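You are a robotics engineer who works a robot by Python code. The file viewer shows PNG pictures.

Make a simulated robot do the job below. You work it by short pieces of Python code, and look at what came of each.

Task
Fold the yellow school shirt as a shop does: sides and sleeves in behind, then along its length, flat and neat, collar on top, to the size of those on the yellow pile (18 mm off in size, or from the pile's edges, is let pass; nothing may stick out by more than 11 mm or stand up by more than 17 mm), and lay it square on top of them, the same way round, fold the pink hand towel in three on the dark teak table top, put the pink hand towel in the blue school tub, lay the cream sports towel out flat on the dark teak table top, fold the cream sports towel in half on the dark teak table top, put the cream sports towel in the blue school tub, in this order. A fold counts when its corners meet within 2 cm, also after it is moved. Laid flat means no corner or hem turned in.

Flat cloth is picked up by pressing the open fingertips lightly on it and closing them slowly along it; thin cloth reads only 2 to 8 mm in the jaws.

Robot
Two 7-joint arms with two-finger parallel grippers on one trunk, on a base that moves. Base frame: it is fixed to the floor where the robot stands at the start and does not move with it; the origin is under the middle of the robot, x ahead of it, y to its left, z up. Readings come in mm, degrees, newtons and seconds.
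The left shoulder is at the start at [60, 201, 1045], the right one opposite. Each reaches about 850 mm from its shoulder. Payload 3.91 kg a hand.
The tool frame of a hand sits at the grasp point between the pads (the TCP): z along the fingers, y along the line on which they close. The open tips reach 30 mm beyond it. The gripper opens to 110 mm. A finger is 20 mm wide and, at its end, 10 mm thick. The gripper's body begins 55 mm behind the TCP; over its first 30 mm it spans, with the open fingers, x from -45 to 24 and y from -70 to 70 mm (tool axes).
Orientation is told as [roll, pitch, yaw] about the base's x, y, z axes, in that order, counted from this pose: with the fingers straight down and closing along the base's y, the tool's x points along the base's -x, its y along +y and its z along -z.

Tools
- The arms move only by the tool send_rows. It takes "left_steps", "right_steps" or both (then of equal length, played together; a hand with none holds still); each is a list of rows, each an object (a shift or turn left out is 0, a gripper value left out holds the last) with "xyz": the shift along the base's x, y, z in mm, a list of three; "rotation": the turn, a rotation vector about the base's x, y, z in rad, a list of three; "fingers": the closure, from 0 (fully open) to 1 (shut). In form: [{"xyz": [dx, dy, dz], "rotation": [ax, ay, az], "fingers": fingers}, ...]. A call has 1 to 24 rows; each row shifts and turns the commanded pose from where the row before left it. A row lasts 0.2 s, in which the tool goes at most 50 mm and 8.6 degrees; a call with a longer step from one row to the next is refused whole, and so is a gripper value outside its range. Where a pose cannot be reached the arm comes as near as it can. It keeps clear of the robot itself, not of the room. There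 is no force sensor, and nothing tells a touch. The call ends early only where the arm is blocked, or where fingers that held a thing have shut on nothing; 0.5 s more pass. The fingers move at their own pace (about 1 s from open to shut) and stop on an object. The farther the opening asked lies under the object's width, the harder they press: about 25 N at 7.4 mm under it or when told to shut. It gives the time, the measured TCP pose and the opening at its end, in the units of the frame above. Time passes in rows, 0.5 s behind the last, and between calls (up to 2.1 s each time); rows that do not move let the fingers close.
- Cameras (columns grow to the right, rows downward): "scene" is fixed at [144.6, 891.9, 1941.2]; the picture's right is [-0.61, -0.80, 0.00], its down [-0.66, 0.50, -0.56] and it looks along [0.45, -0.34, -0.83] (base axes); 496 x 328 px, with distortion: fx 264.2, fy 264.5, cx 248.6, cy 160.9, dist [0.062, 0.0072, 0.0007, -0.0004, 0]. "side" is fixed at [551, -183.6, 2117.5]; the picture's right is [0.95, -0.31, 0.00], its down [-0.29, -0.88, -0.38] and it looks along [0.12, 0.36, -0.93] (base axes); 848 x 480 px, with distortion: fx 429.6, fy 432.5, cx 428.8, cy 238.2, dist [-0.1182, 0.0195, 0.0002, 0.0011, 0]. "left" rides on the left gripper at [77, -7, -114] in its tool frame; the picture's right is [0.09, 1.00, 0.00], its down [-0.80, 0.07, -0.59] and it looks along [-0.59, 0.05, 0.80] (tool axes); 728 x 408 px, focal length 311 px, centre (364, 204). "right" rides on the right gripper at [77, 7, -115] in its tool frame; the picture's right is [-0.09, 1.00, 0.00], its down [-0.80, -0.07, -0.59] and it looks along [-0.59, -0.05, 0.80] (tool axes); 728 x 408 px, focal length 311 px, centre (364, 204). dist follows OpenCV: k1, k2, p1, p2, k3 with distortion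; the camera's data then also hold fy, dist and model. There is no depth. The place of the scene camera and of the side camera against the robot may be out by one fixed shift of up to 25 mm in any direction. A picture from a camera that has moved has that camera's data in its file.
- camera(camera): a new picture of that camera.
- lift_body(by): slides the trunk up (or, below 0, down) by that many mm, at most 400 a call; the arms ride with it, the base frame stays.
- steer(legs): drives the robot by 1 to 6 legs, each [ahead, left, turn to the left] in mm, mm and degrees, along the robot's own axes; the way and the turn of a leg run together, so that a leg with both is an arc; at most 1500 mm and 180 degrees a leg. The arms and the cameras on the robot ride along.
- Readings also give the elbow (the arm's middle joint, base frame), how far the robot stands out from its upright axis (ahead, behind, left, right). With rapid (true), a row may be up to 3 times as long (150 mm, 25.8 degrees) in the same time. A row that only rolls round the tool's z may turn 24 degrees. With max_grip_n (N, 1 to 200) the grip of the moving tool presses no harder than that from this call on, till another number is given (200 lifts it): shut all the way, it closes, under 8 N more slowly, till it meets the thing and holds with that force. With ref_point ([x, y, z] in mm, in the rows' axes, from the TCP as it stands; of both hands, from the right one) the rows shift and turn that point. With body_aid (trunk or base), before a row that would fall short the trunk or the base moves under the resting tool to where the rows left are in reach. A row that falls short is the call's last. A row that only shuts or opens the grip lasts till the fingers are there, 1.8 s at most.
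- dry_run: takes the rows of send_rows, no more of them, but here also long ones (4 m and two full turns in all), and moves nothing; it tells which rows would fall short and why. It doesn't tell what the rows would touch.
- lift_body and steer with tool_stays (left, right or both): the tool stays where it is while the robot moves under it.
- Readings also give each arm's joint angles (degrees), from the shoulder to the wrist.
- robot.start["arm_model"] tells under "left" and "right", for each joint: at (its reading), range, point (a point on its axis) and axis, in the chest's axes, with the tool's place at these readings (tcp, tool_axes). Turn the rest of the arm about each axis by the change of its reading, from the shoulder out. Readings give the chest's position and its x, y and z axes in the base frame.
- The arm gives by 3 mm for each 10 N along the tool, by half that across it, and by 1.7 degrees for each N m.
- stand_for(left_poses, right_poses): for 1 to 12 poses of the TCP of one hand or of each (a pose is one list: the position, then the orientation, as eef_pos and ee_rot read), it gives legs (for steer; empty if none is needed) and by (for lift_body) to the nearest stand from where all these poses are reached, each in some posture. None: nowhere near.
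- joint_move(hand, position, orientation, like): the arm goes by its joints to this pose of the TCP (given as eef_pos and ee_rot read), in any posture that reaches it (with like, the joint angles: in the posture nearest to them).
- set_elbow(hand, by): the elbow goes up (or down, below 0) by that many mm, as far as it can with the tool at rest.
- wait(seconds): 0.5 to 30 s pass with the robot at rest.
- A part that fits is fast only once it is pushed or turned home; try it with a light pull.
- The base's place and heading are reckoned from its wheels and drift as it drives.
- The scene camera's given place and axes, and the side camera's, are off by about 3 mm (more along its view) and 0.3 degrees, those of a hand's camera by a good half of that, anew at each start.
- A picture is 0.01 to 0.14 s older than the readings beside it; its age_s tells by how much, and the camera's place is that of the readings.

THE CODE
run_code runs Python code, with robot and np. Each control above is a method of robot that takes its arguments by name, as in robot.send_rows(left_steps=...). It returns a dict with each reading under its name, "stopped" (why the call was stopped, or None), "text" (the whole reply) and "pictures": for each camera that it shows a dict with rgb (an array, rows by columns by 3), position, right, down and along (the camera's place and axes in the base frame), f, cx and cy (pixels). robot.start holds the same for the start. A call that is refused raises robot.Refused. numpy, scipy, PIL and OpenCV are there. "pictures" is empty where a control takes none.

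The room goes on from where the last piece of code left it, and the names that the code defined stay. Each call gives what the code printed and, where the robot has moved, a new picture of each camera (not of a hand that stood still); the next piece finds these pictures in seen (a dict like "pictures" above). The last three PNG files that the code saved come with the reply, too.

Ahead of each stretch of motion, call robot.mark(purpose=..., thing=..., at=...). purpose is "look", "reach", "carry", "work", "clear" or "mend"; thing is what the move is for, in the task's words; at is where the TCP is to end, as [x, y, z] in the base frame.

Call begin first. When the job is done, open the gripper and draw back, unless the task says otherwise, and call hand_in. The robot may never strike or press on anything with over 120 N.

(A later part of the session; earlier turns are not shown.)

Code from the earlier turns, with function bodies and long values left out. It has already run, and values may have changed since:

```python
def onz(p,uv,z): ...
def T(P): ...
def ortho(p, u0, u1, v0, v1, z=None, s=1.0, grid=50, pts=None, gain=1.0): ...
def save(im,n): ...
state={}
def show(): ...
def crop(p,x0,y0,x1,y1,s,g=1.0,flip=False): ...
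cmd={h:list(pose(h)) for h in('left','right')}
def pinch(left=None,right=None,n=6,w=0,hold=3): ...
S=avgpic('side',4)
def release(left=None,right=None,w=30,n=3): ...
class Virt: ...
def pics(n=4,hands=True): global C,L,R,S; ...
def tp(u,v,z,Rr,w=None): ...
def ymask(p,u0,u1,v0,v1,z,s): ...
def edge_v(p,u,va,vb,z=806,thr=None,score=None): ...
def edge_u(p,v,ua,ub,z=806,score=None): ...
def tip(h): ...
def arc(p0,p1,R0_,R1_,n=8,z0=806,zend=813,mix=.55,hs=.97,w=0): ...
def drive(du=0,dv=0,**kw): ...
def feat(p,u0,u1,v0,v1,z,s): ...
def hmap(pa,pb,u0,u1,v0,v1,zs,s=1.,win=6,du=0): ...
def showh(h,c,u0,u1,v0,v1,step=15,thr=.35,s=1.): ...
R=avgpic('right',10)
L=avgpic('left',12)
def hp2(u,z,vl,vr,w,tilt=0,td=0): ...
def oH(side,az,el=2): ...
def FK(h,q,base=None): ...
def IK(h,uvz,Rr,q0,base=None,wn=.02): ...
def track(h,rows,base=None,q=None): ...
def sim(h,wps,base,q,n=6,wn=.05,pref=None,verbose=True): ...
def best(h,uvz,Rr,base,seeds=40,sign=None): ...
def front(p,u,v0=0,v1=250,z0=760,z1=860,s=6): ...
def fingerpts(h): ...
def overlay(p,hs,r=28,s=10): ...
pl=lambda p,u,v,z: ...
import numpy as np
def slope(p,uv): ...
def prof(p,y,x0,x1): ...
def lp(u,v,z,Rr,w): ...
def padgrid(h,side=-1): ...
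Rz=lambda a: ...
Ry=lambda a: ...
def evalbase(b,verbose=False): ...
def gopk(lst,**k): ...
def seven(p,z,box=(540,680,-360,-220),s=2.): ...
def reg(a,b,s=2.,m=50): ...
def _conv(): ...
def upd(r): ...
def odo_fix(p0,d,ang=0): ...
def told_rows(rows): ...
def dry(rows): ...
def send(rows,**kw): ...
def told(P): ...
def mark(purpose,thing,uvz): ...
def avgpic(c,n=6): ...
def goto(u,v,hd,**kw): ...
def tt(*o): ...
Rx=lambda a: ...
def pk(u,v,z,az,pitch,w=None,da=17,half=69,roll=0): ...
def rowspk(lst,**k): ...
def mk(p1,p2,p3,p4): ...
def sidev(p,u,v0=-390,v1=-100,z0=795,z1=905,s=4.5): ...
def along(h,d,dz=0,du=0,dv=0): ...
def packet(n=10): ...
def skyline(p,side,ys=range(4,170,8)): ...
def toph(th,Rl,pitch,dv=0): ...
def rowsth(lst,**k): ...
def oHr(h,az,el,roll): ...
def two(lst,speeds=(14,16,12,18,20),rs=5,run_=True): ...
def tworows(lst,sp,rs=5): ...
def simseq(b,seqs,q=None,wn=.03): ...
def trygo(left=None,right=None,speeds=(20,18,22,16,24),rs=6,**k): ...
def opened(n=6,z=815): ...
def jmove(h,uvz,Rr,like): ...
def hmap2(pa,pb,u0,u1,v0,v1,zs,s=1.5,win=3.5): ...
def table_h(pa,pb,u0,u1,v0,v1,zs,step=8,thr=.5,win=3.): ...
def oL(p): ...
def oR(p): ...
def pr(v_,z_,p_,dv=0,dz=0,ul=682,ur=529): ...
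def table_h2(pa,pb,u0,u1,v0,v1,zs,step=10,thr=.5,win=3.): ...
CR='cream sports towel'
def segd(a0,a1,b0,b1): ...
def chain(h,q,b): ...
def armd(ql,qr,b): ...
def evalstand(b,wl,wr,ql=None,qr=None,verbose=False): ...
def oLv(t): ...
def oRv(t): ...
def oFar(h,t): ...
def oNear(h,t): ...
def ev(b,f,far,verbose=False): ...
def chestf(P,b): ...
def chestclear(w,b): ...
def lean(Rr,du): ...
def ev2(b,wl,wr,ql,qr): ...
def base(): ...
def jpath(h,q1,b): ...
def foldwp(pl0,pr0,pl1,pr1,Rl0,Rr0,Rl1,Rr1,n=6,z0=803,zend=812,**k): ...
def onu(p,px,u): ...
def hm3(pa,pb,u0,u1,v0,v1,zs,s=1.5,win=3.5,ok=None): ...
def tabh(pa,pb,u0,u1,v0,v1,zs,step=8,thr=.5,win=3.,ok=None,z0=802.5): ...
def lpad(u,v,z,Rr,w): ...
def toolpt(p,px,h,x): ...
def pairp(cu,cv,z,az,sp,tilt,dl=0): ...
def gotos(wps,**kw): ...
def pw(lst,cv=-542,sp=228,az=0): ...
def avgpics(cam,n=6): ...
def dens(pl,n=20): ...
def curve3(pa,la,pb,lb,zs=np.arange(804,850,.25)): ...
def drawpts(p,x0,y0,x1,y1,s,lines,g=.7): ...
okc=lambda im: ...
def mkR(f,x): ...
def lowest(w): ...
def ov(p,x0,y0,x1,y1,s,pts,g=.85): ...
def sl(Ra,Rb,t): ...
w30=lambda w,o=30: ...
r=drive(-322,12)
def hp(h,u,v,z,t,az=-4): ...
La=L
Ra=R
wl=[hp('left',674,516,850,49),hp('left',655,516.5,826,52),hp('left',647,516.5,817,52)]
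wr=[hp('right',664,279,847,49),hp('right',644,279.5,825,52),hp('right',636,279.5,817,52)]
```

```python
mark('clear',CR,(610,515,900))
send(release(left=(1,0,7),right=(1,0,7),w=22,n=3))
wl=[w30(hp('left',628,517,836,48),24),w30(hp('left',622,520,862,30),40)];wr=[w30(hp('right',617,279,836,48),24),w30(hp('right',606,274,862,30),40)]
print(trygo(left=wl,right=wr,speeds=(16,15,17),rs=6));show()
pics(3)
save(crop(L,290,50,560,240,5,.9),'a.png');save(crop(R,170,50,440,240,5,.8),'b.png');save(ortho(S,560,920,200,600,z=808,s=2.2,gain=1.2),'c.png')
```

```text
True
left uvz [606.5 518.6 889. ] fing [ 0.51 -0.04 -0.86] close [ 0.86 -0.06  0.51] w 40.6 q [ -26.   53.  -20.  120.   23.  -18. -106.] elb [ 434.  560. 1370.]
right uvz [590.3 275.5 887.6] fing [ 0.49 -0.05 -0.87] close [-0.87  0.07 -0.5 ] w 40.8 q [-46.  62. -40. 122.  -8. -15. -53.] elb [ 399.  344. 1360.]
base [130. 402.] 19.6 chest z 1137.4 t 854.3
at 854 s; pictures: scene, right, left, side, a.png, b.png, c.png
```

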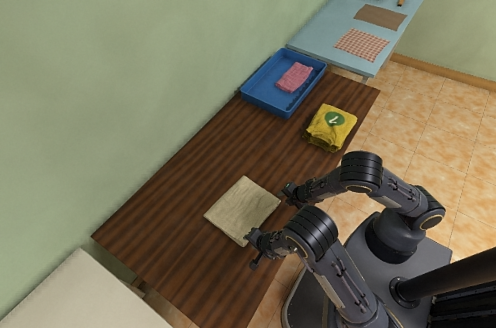

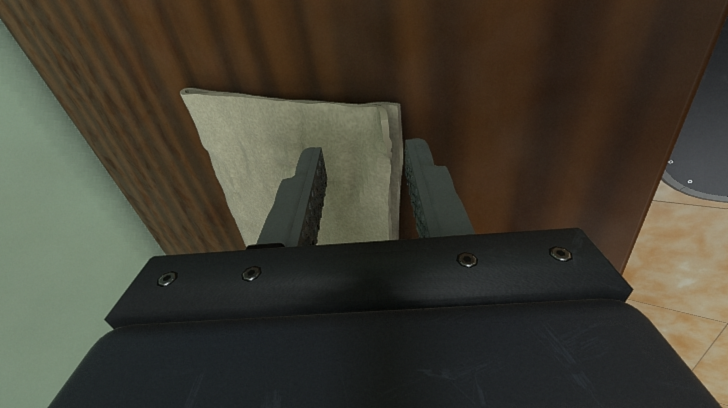

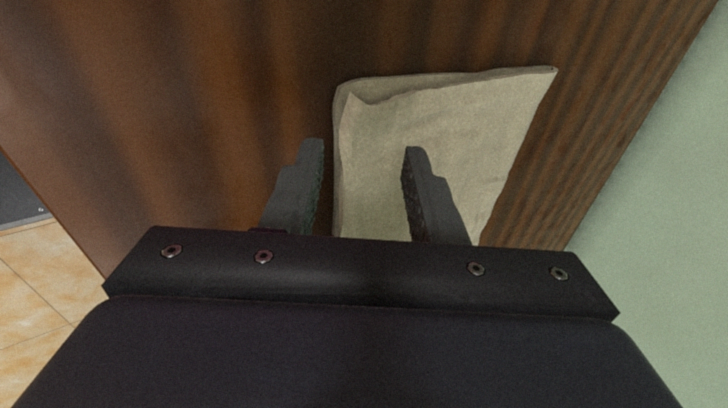

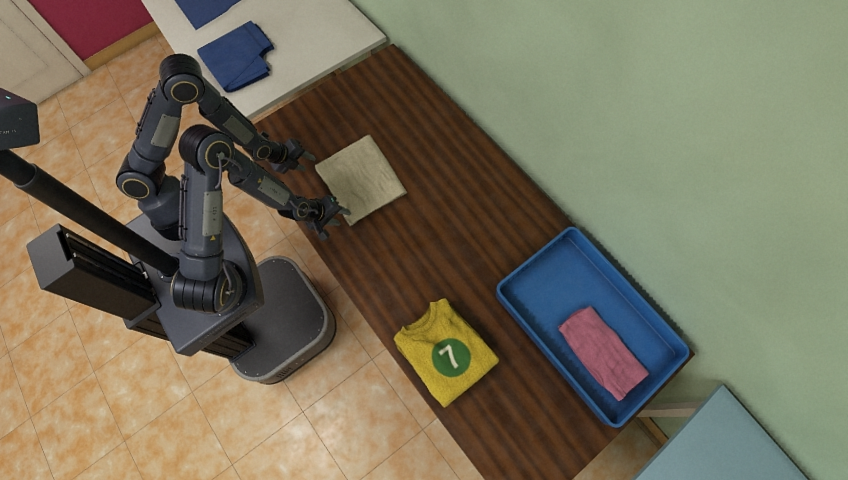

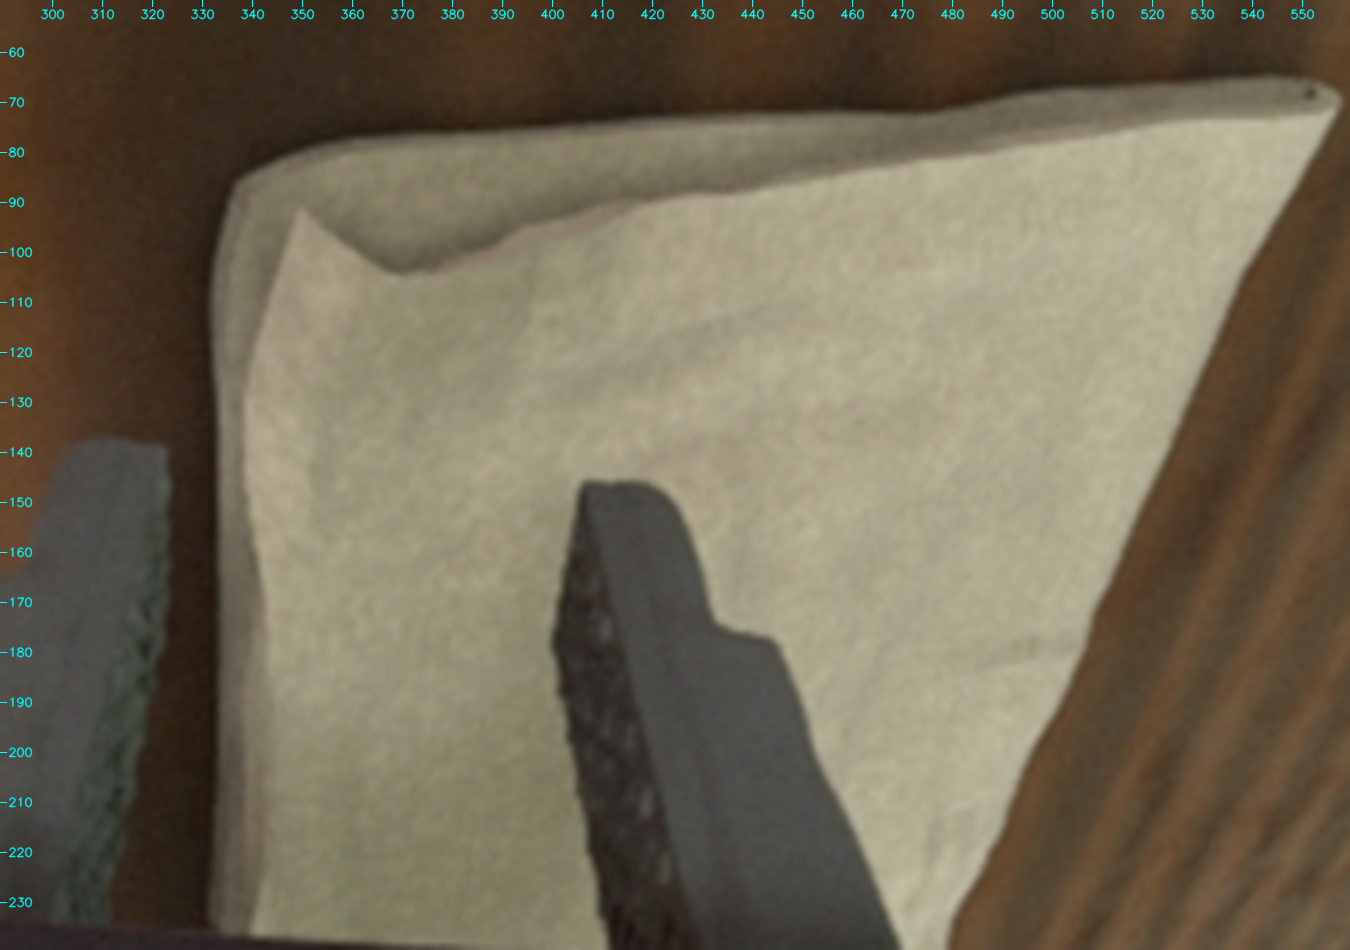

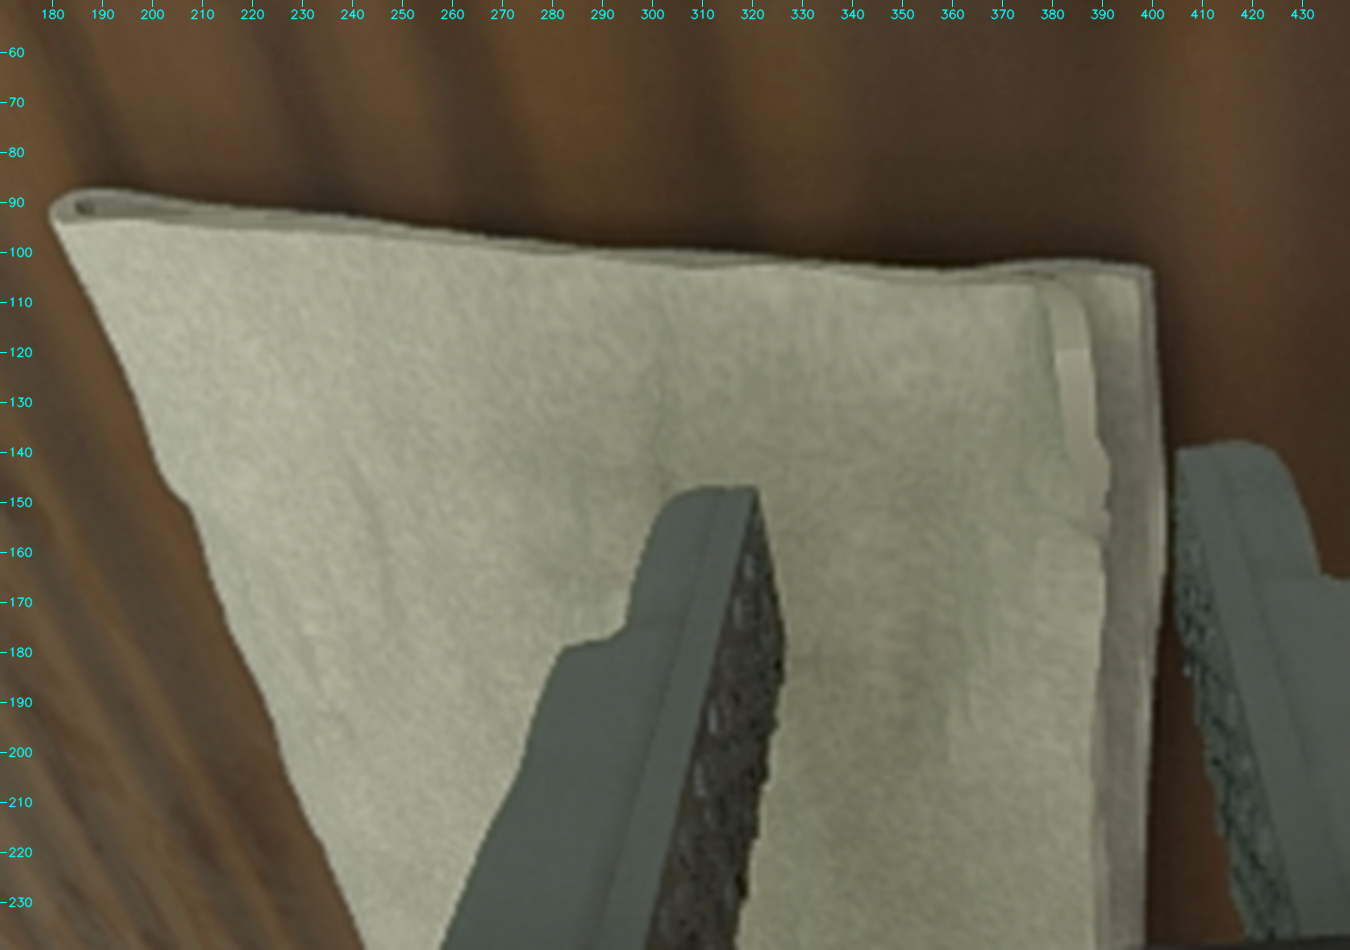

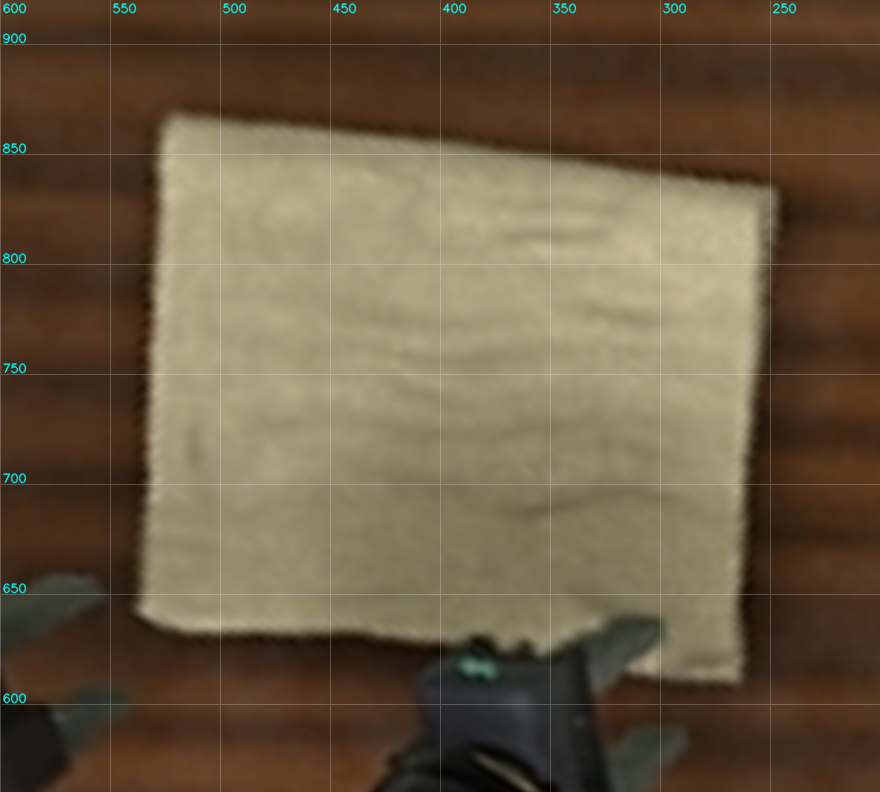

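```python
L1=L;R1=R
print('L bottom',np.round(T(onz(L,(338,87),806)),1),'top',[np.round(T(onz(L,(350,91),z)),1) for z in (810,814)])
print('R bottom',np.round(T(onz(R,(398.5,105),806)),1),'top',[np.round(T(onz(R,(384,120),z)),1) for z in (815,820,825)])
save(np.hstack([ortho(L,590,720,450,560,z=806,s=6,gain=1.1,grid=10),ortho(R,590,720,240,350,z=806,s=6,gain=1.1,grid=10)]),'a.png')
```

```text
L bottom [635.  534.8 806. ] top [array([641.3, 532.6, 810. ]), array([639.2, 534.2, 814. ])]
R bottom [608.9 263.7 806. ] top [array([615.6, 270.3, 815. ]), array([612.8, 268.3, 820. ]), array([610. , 266.4, 825. ])]
at 854 s; pictures: a.png
```

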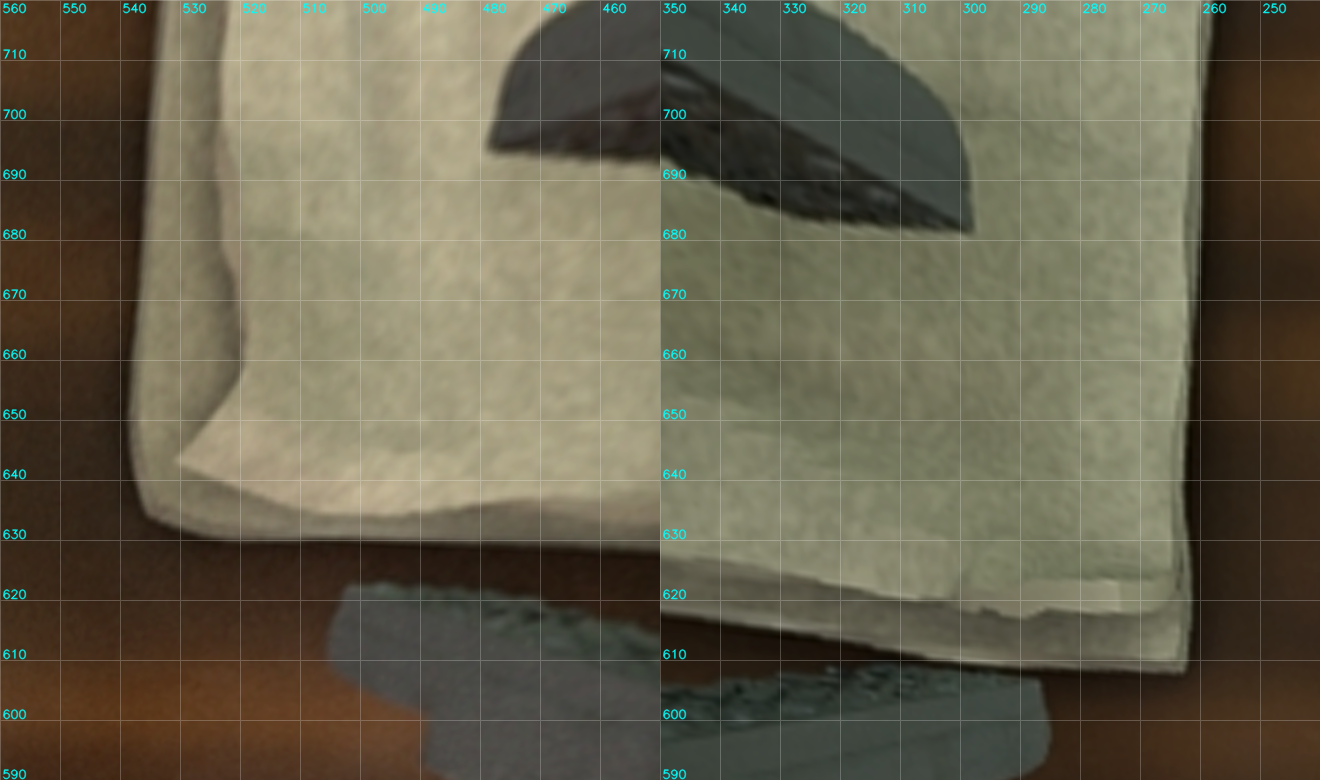

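```python
mark('reach',CR,(636,511,833))
Rl=oH('left',-2,84);Rr=oH('right',-3,84)
wl=[lpad(622,513,828,sl(cmd['left'][1],Rl,.85),35),lpad(623,512,812,Rl,35),lpad(623,512,801.6,Rl,35)];wr=[lpad(601,285,828,sl(cmd['right'][1],Rr,.85),35),lpad(602,286,812,Rr,35),lpad(602,286,801.6,Rr,35)]
print(trygo(left=wl,right=wr,speeds=(11,10,12),rs=5));show()
pics(2);La=L;Ra=R
save(np.hstack([crop(La,300,90,430,230,5,.9),crop(Ra,300,90,430,230,5,.8)]),'a.png')
```

```text
True
left uvz [636.5 508.9 834.6] fing [ 0.11 -0.01 -0.99] close [ 0.99 -0.04  0.11] w 34.6 q [ -31.   68.  -34.   95.   29.   23. -103.] elb [ 460.  490. 1312.]
right uvz [615.3 285.3 834.5] fing [ 0.1  -0.02 -0.99] close [-0.99  0.07 -0.11] w 34.7 q [-23.  63. -20.  99. -14.  19. -60.] elb [ 468.  252. 1323.]
base [130. 402.] 19.6 chest z 1137.3 t 856.4
at 856 s; pictures: scene, right, left, side, a.png
```

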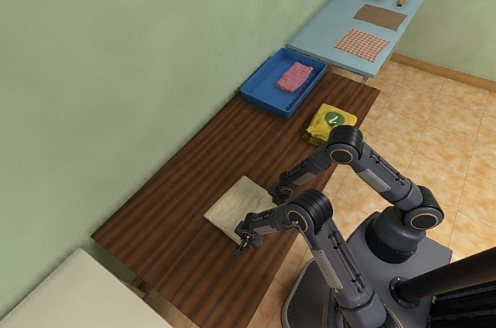

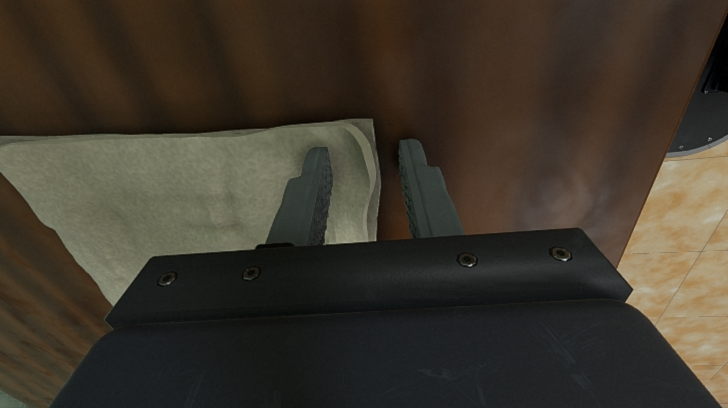

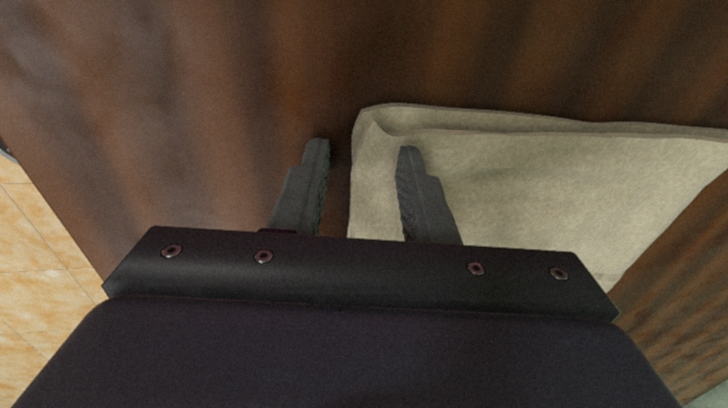

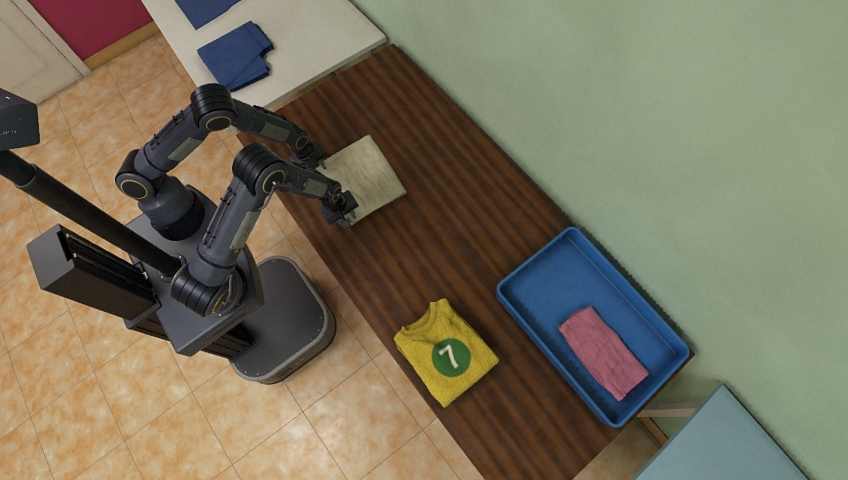

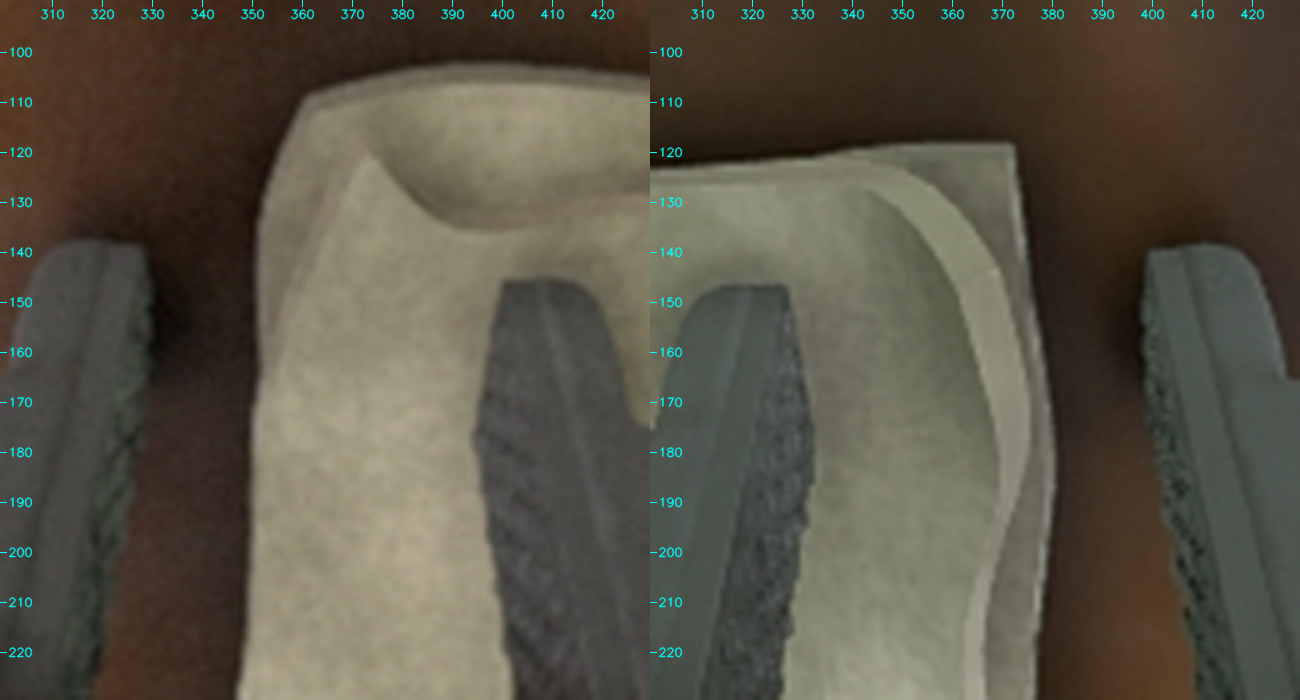

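```python
mark('carry',CR,(905,-235,850))
r=pinch(left=(12,-.4,.2),right=(12,-.6,.2),n=7);show()
pics(2);La=L;Ra=R
save(np.hstack([crop(La,310,90,430,220,6,.9),crop(Ra,300,90,420,220,6,.8)]),'a.png')
```

```text
left uvz [647.5 508.4 835.5] fing [ 0.12 -0.01 -0.99] close [ 0.99 -0.04  0.12] w 5.6 q [ -31.   69.  -34.   92.   28.   24. -103.] elb [ 463.  491. 1307.]
right uvz [626.1 284.9 836.2] fing [ 0.1  -0.02 -0.99] close [-0.99  0.07 -0.11] w 8.1 q [-22.  63. -19.  97. -14.  21. -61.] elb [ 471.  248. 1320.]
base [130. 402.] 19.6 chest z 1137.2 t 858.7
at 859 s; pictures: scene, right, left, side, a.png
```

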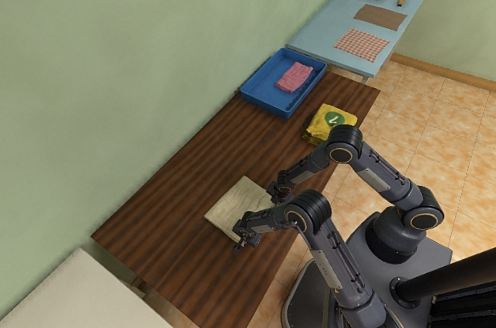

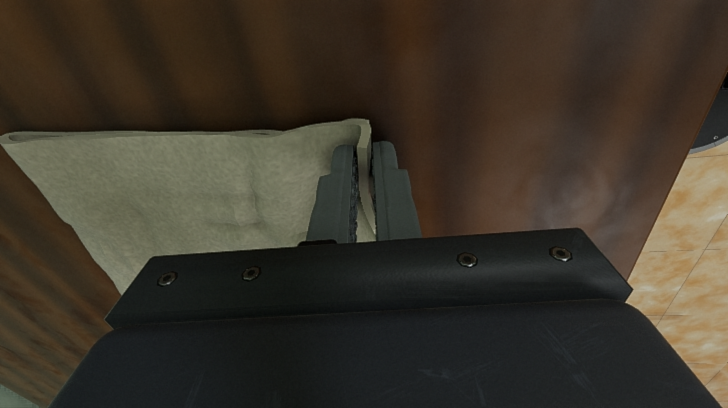

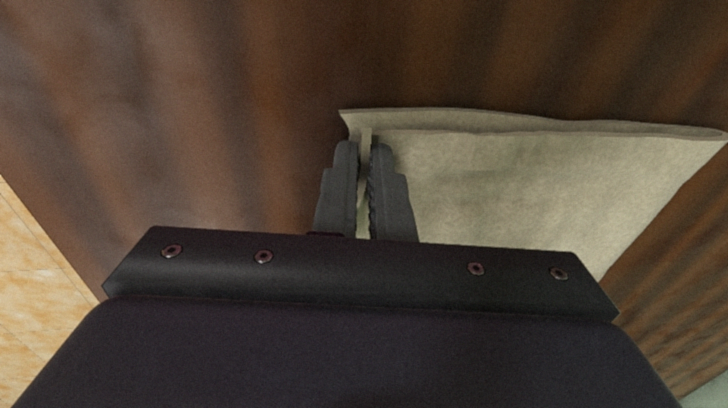

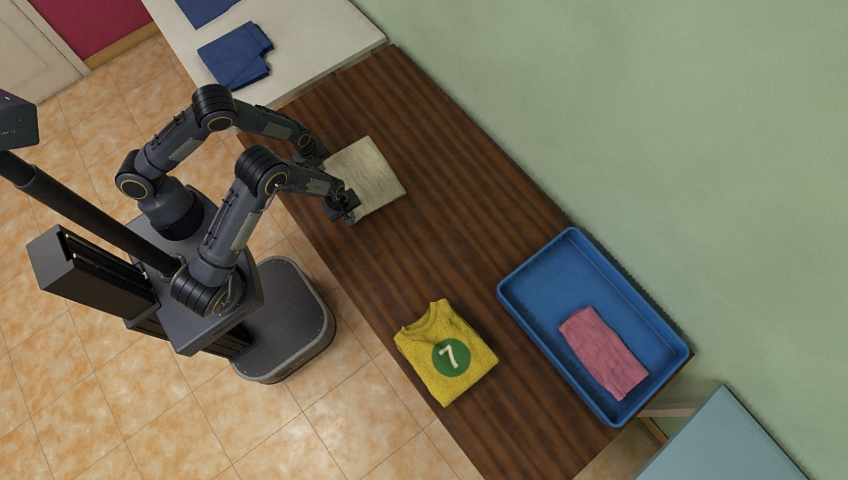

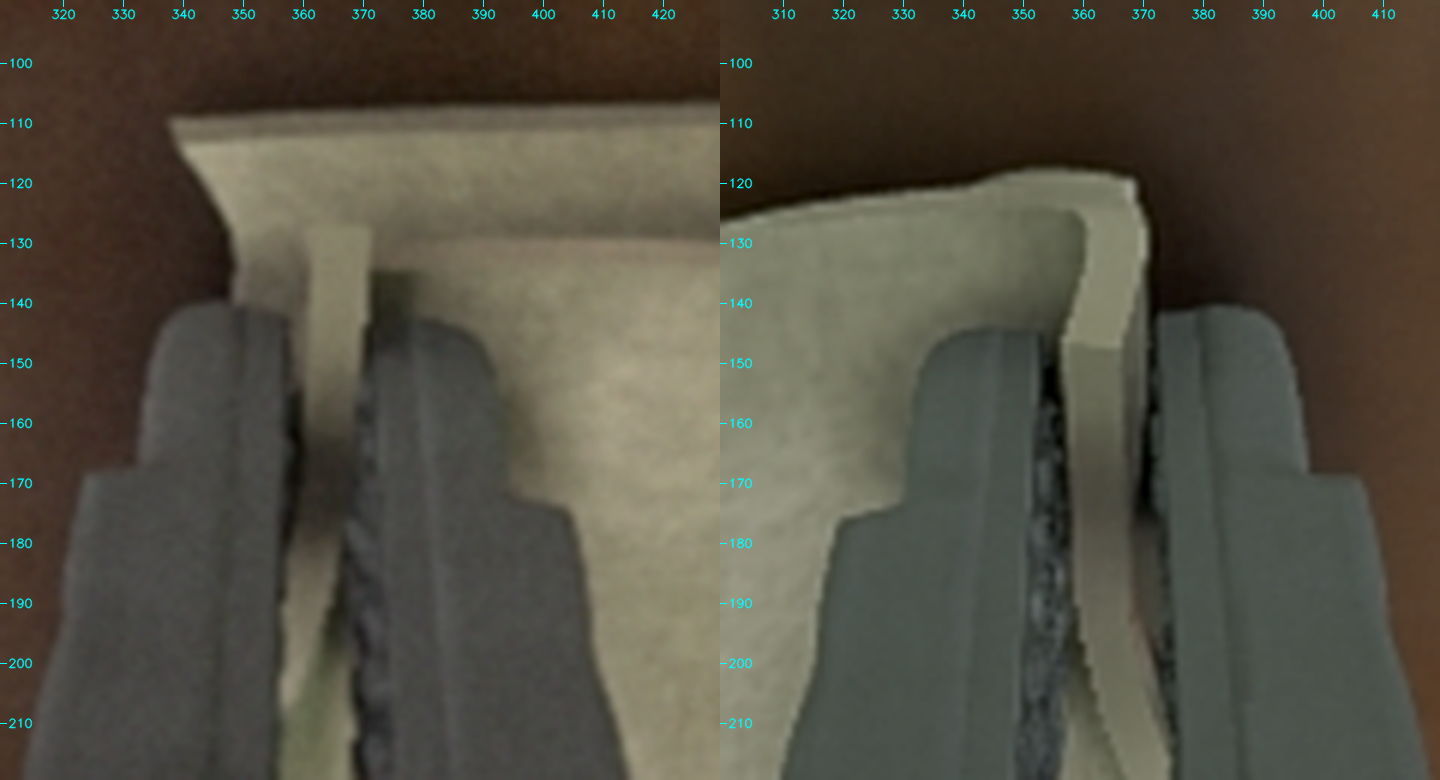

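```python
tl=tip('left');tr=tip('right')
print(trygo(left=[tp(tl[0]+6,tl[1]-1,838,Rl,0)],right=[tp(tr[0]+6,tr[1]+1,838,Rr,0)],speeds=(9,10,8),rs=5));show()
pics(2)
save(np.hstack([crop(L,310,70,460,220,5,.9),crop(R,270,70,420,220,5,.8)]),'a.png');save(crop(S,300,140,380,235,9),'b.png')
```

```text
True
left uvz [654.9 507.9 868.1] fing [ 0.12 -0.01 -0.99] close [ 0.99 -0.04  0.12] w 2.9 q [ -33.   65.  -37.   92.   26.   29. -101.] elb [ 449.  491. 1328.]
right uvz [632.7 285.6 867.5] fing [ 0.1  -0.02 -0.99] close [-0.99  0.07 -0.1 ] w 4.5 q [-22.  58. -19.  97. -15.  26. -61.] elb [ 458.  239. 1341.]
base [130. 402.] 19.6 chest z 1137.1 t 860.2
at 860 s; pictures: scene, right, left, side, a.png, b.png
```

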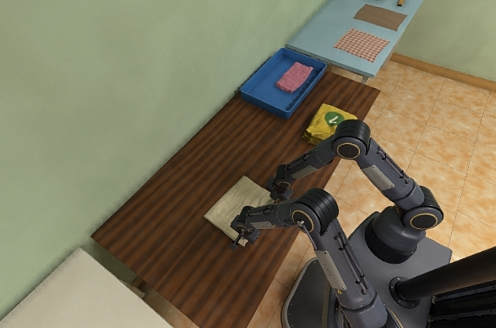

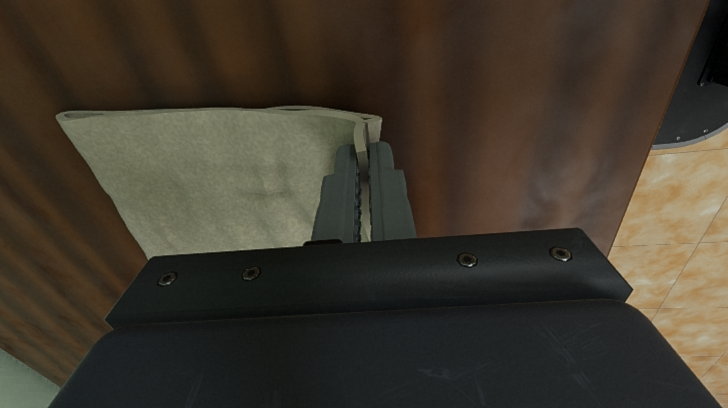

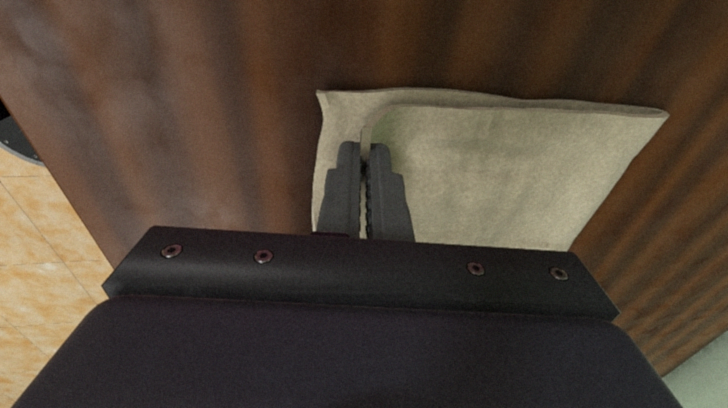

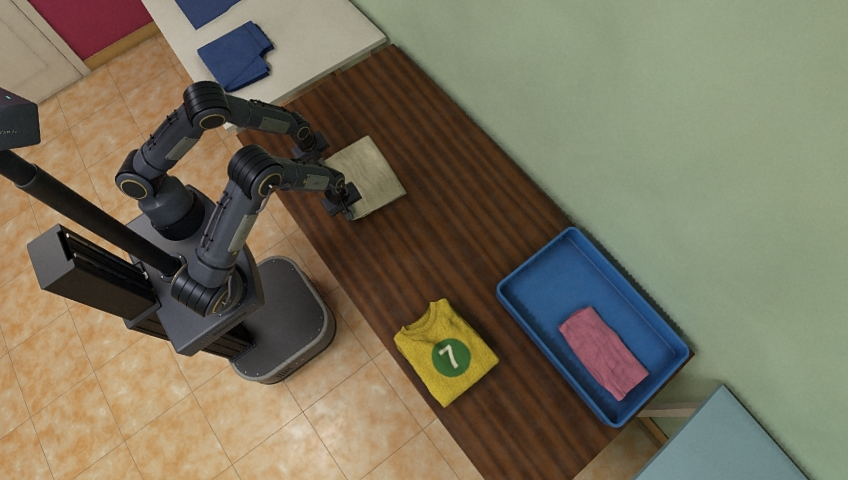

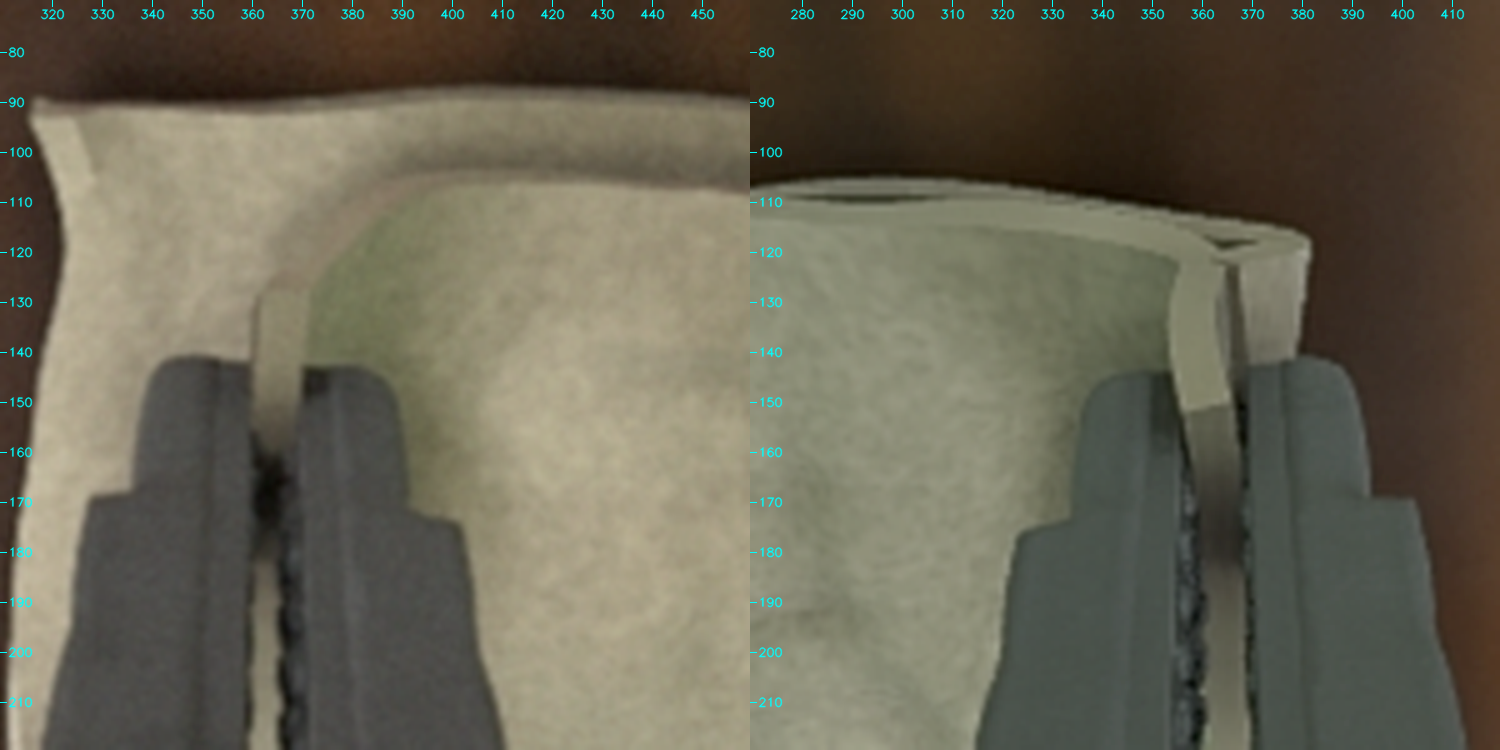

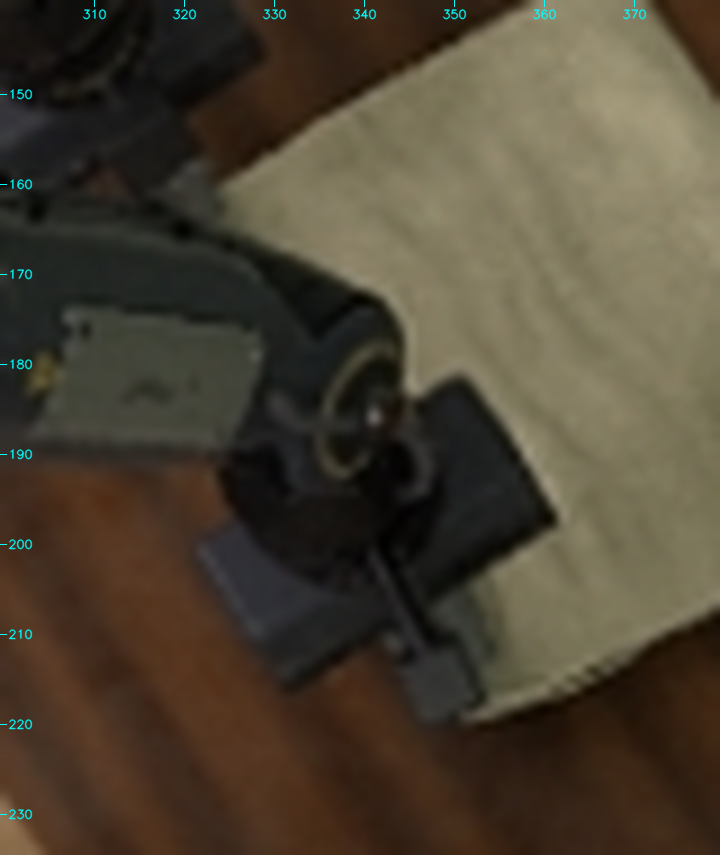

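```python
print('L bottom',np.round(T(onz(L,(316.5,92),805.5)),1),'edge',[np.round(T(onz(L,px,805)),1) for px in [(322.5,120),(318,150),(314,185)]])
print('R bottom',[np.round(T(onz(R,(381,119),z)),1) for z in (806,815,825,835)],tt((R,(381,119)),(S,(351,219.5))))
print('top L',[toolpt(L,(366,128),'left',x) for x in (14,17,20)],'top R',[toolpt(R,(361,151),'right',x) for x in (14,17,20)])
print(tip('left'),tip('right'))
```

```text
L bottom [634.3 530.7 805.5] edge [array([637.1, 514.5, 805. ]), array([633.8, 495.1, 805. ]), array([630.2, 469.3, 805. ])]
R bottom [array([627.2, 276.1, 806. ]), array([626.2, 272.8, 815. ]), array([625.2, 269.1, 825. ]), array([624.2, 265.4, 835. ])] (array([622.7, 262.2, 844.1]), [0.5, 0.5])
top L [array([14. , -0.8, 35.8]), array([17. , -1.1, 28.6]), array([20. , -1.4, 21.4])] top R [array([14. ,  0.3, 11.9]), array([17. ,  0.6,  5.9]), array([20. ,  0.9, -0. ])]
[658.39 510.01 838.  ] [637.38 285.5  838.  ]
at 860 s; pictures: none, as the robot has not moved
```

```python
mark('mend',CR,(672,508,835))
print(trygo(left=[tp(646,510,810,Rl,0)],right=[tp(626,285.5,809,Rr,0)],speeds=(10,9,11),rs=5))
send(release(left=(0,0,5),right=(0,0,5),w=30,n=3))
Rl=oH('left',-4,90);Rr=oH('right',-4,90)
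print(trygo(left=[tp(650,509,836,Rl,40),tp(672,505,842,Rl,44)],right=[tp(630,286,836,Rr,40),tp(654,288,842,Rr,44)],speeds=(14,13,15),rs=5));show()
pics(3)
save(np.hstack([ortho(L,590,720,450,560,z=808,s=6,gain=1.1,grid=10),ortho(R,590,720,240,350,z=808,s=6,gain=1.1,grid=10)]),'a.png')
save(np.hstack([crop(L,280,70,430,220,5,.9),crop(R,300,70,450,220,5,.8)]),'b.png')
```

```text
True
True
left uvz [671.4 503.2 872.7] fing [ 0.01 -0.01 -1.  ] close [ 1.   -0.07  0.01] w 43.9 q [ -32.   68.  -38.   83.   25.   41. -100.] elb [ 459.  486. 1311.]
right uvz [652.7 287.5 871.2] fing [-0.01 -0.02 -1.  ] close [-1.    0.08  0.01] w 44.7 q [-18.  61. -15.  87. -13.  38. -64.] elb [ 471.  227. 1324.]
base [130. 402.] 19.6 chest z 1136.9 t 864.3
at 864 s; pictures: scene, right, left, side, a.png, b.png
```

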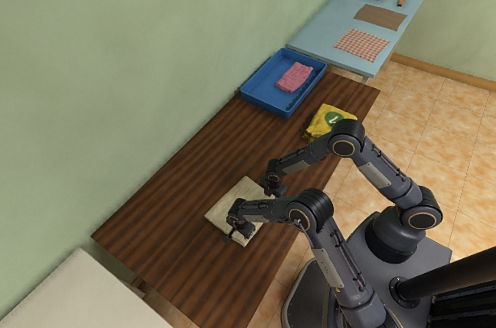

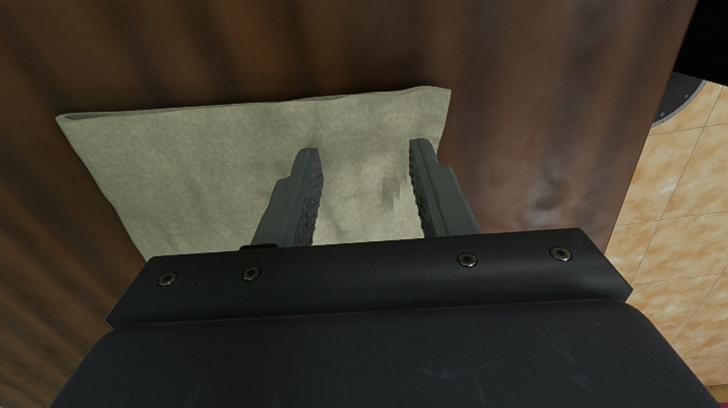

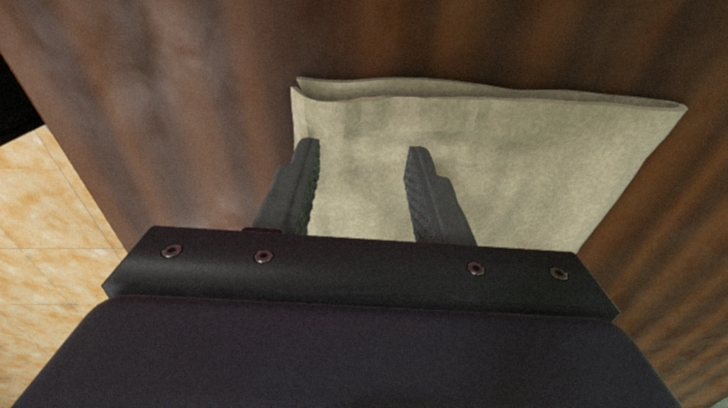

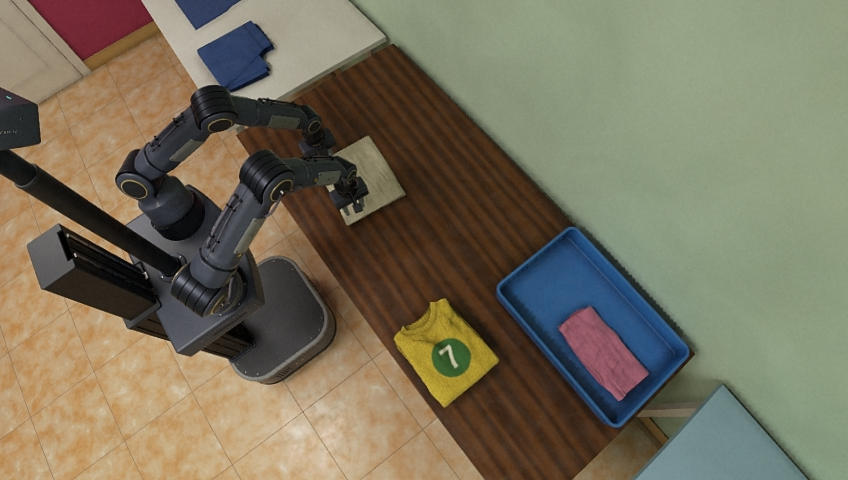

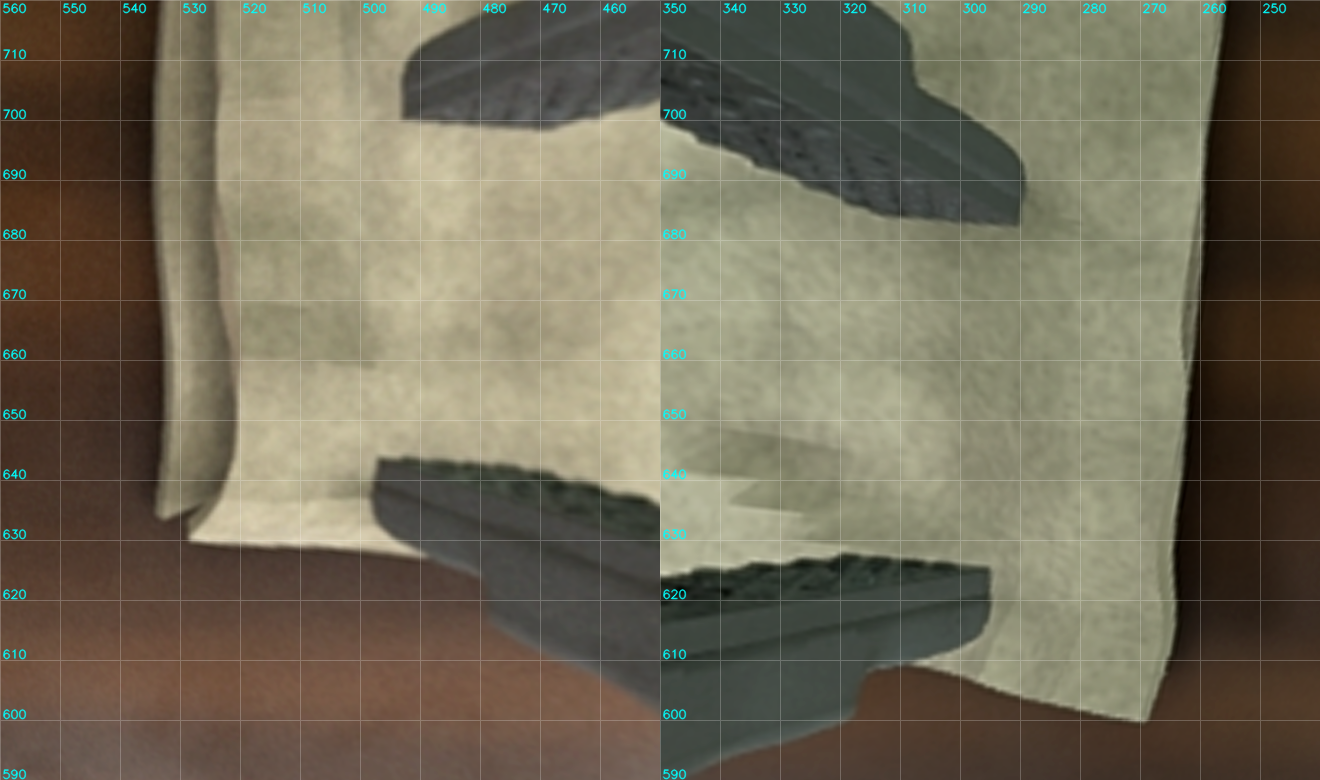

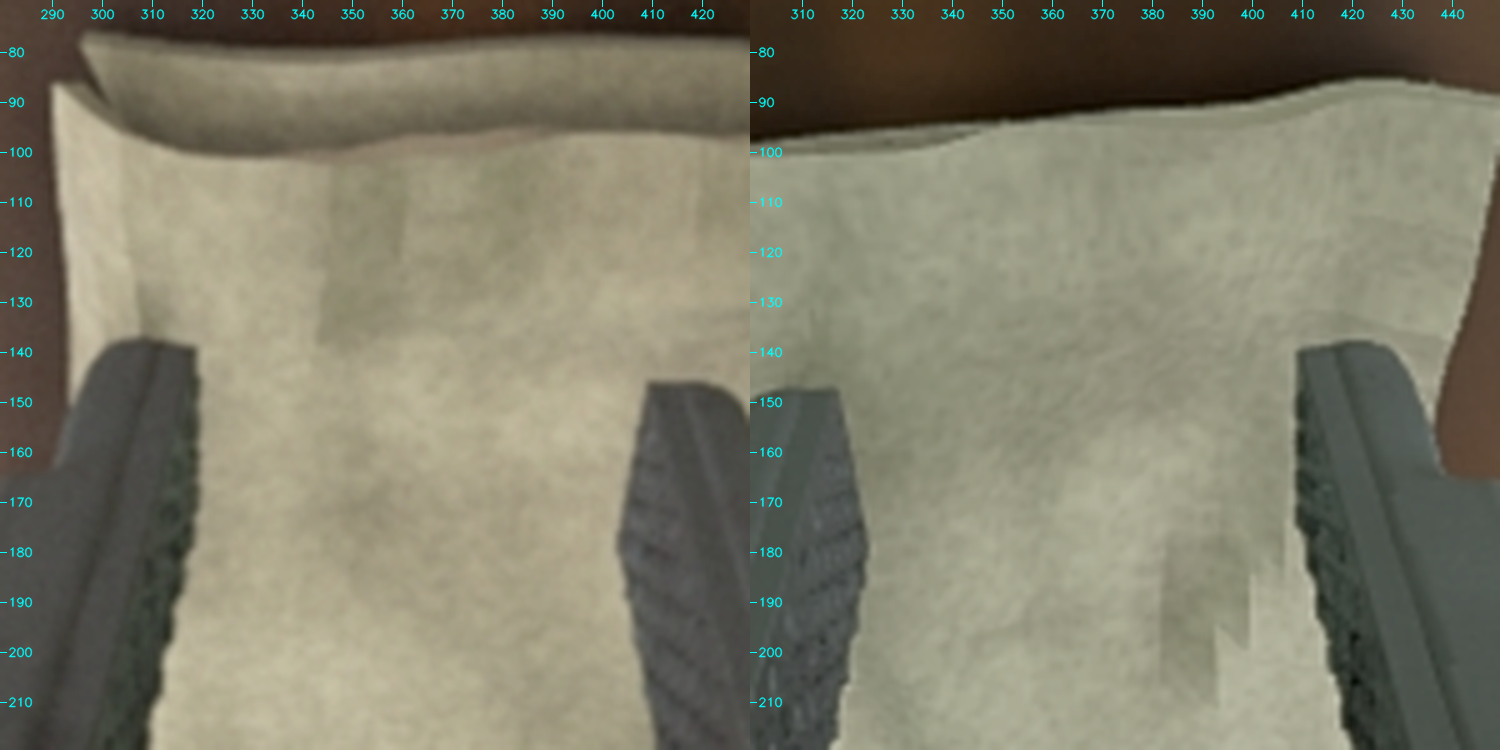

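```python
mark('reach',CR,(671,505,836))
print(trygo(left=[tp(671,505,818,Rl,44),tp(671,505,805.3,Rl,44)],right=[tp(652,289,818,Rr,44),tp(652,289,805.3,Rr,44)],speeds=(10,9,11),rs=5));show()
mark('carry',CR,(905,-235,850))
r=pinch(left=(0,0,0),right=(0,0,0),n=9);show()
pics(2)
save(np.hstack([crop(L,290,80,440,220,5,.9),crop(R,290,80,440,220,5,.8)]),'a.png')
```

```text
True
left uvz [670.2 502.5 837.6] fing [ 0.01 -0.01 -1.  ] close [ 1.   -0.07  0.01] w 43.9 q [ -29.   72.  -36.   82.   25.   38. -100.] elb [ 472.  487. 1288.]
right uvz [651.1 288.9 837.3] fing [ 0.   -0.02 -1.  ] close [-1.    0.08 -0.  ] w 43.4 q [-17.  65. -14.  86. -14.  34. -64.] elb [ 485.  231. 1302.]
base [130. 402.] 19.6 chest z 1137.0 t 865.9
left uvz [671.5 502.1 837.7] fing [ 0.02 -0.01 -1.  ] close [ 1.   -0.08  0.02] w 7.5 q [ -29.   72.  -36.   81.   25.   38. -100.] elb [ 472.  488. 1288.]
right uvz [651.4 289.3 837.2] fing [ 0.   -0.02 -1.  ] close [-1.    0.08 -0.  ] w 9.8 q [-17.  65. -15.  86. -14.  34. -63.] elb [ 486.  233. 1301.]
base [130. 402.] 19.6 chest z 1136.9 t 875.7
at 876 s; pictures: scene, right, left, side, a.png
```

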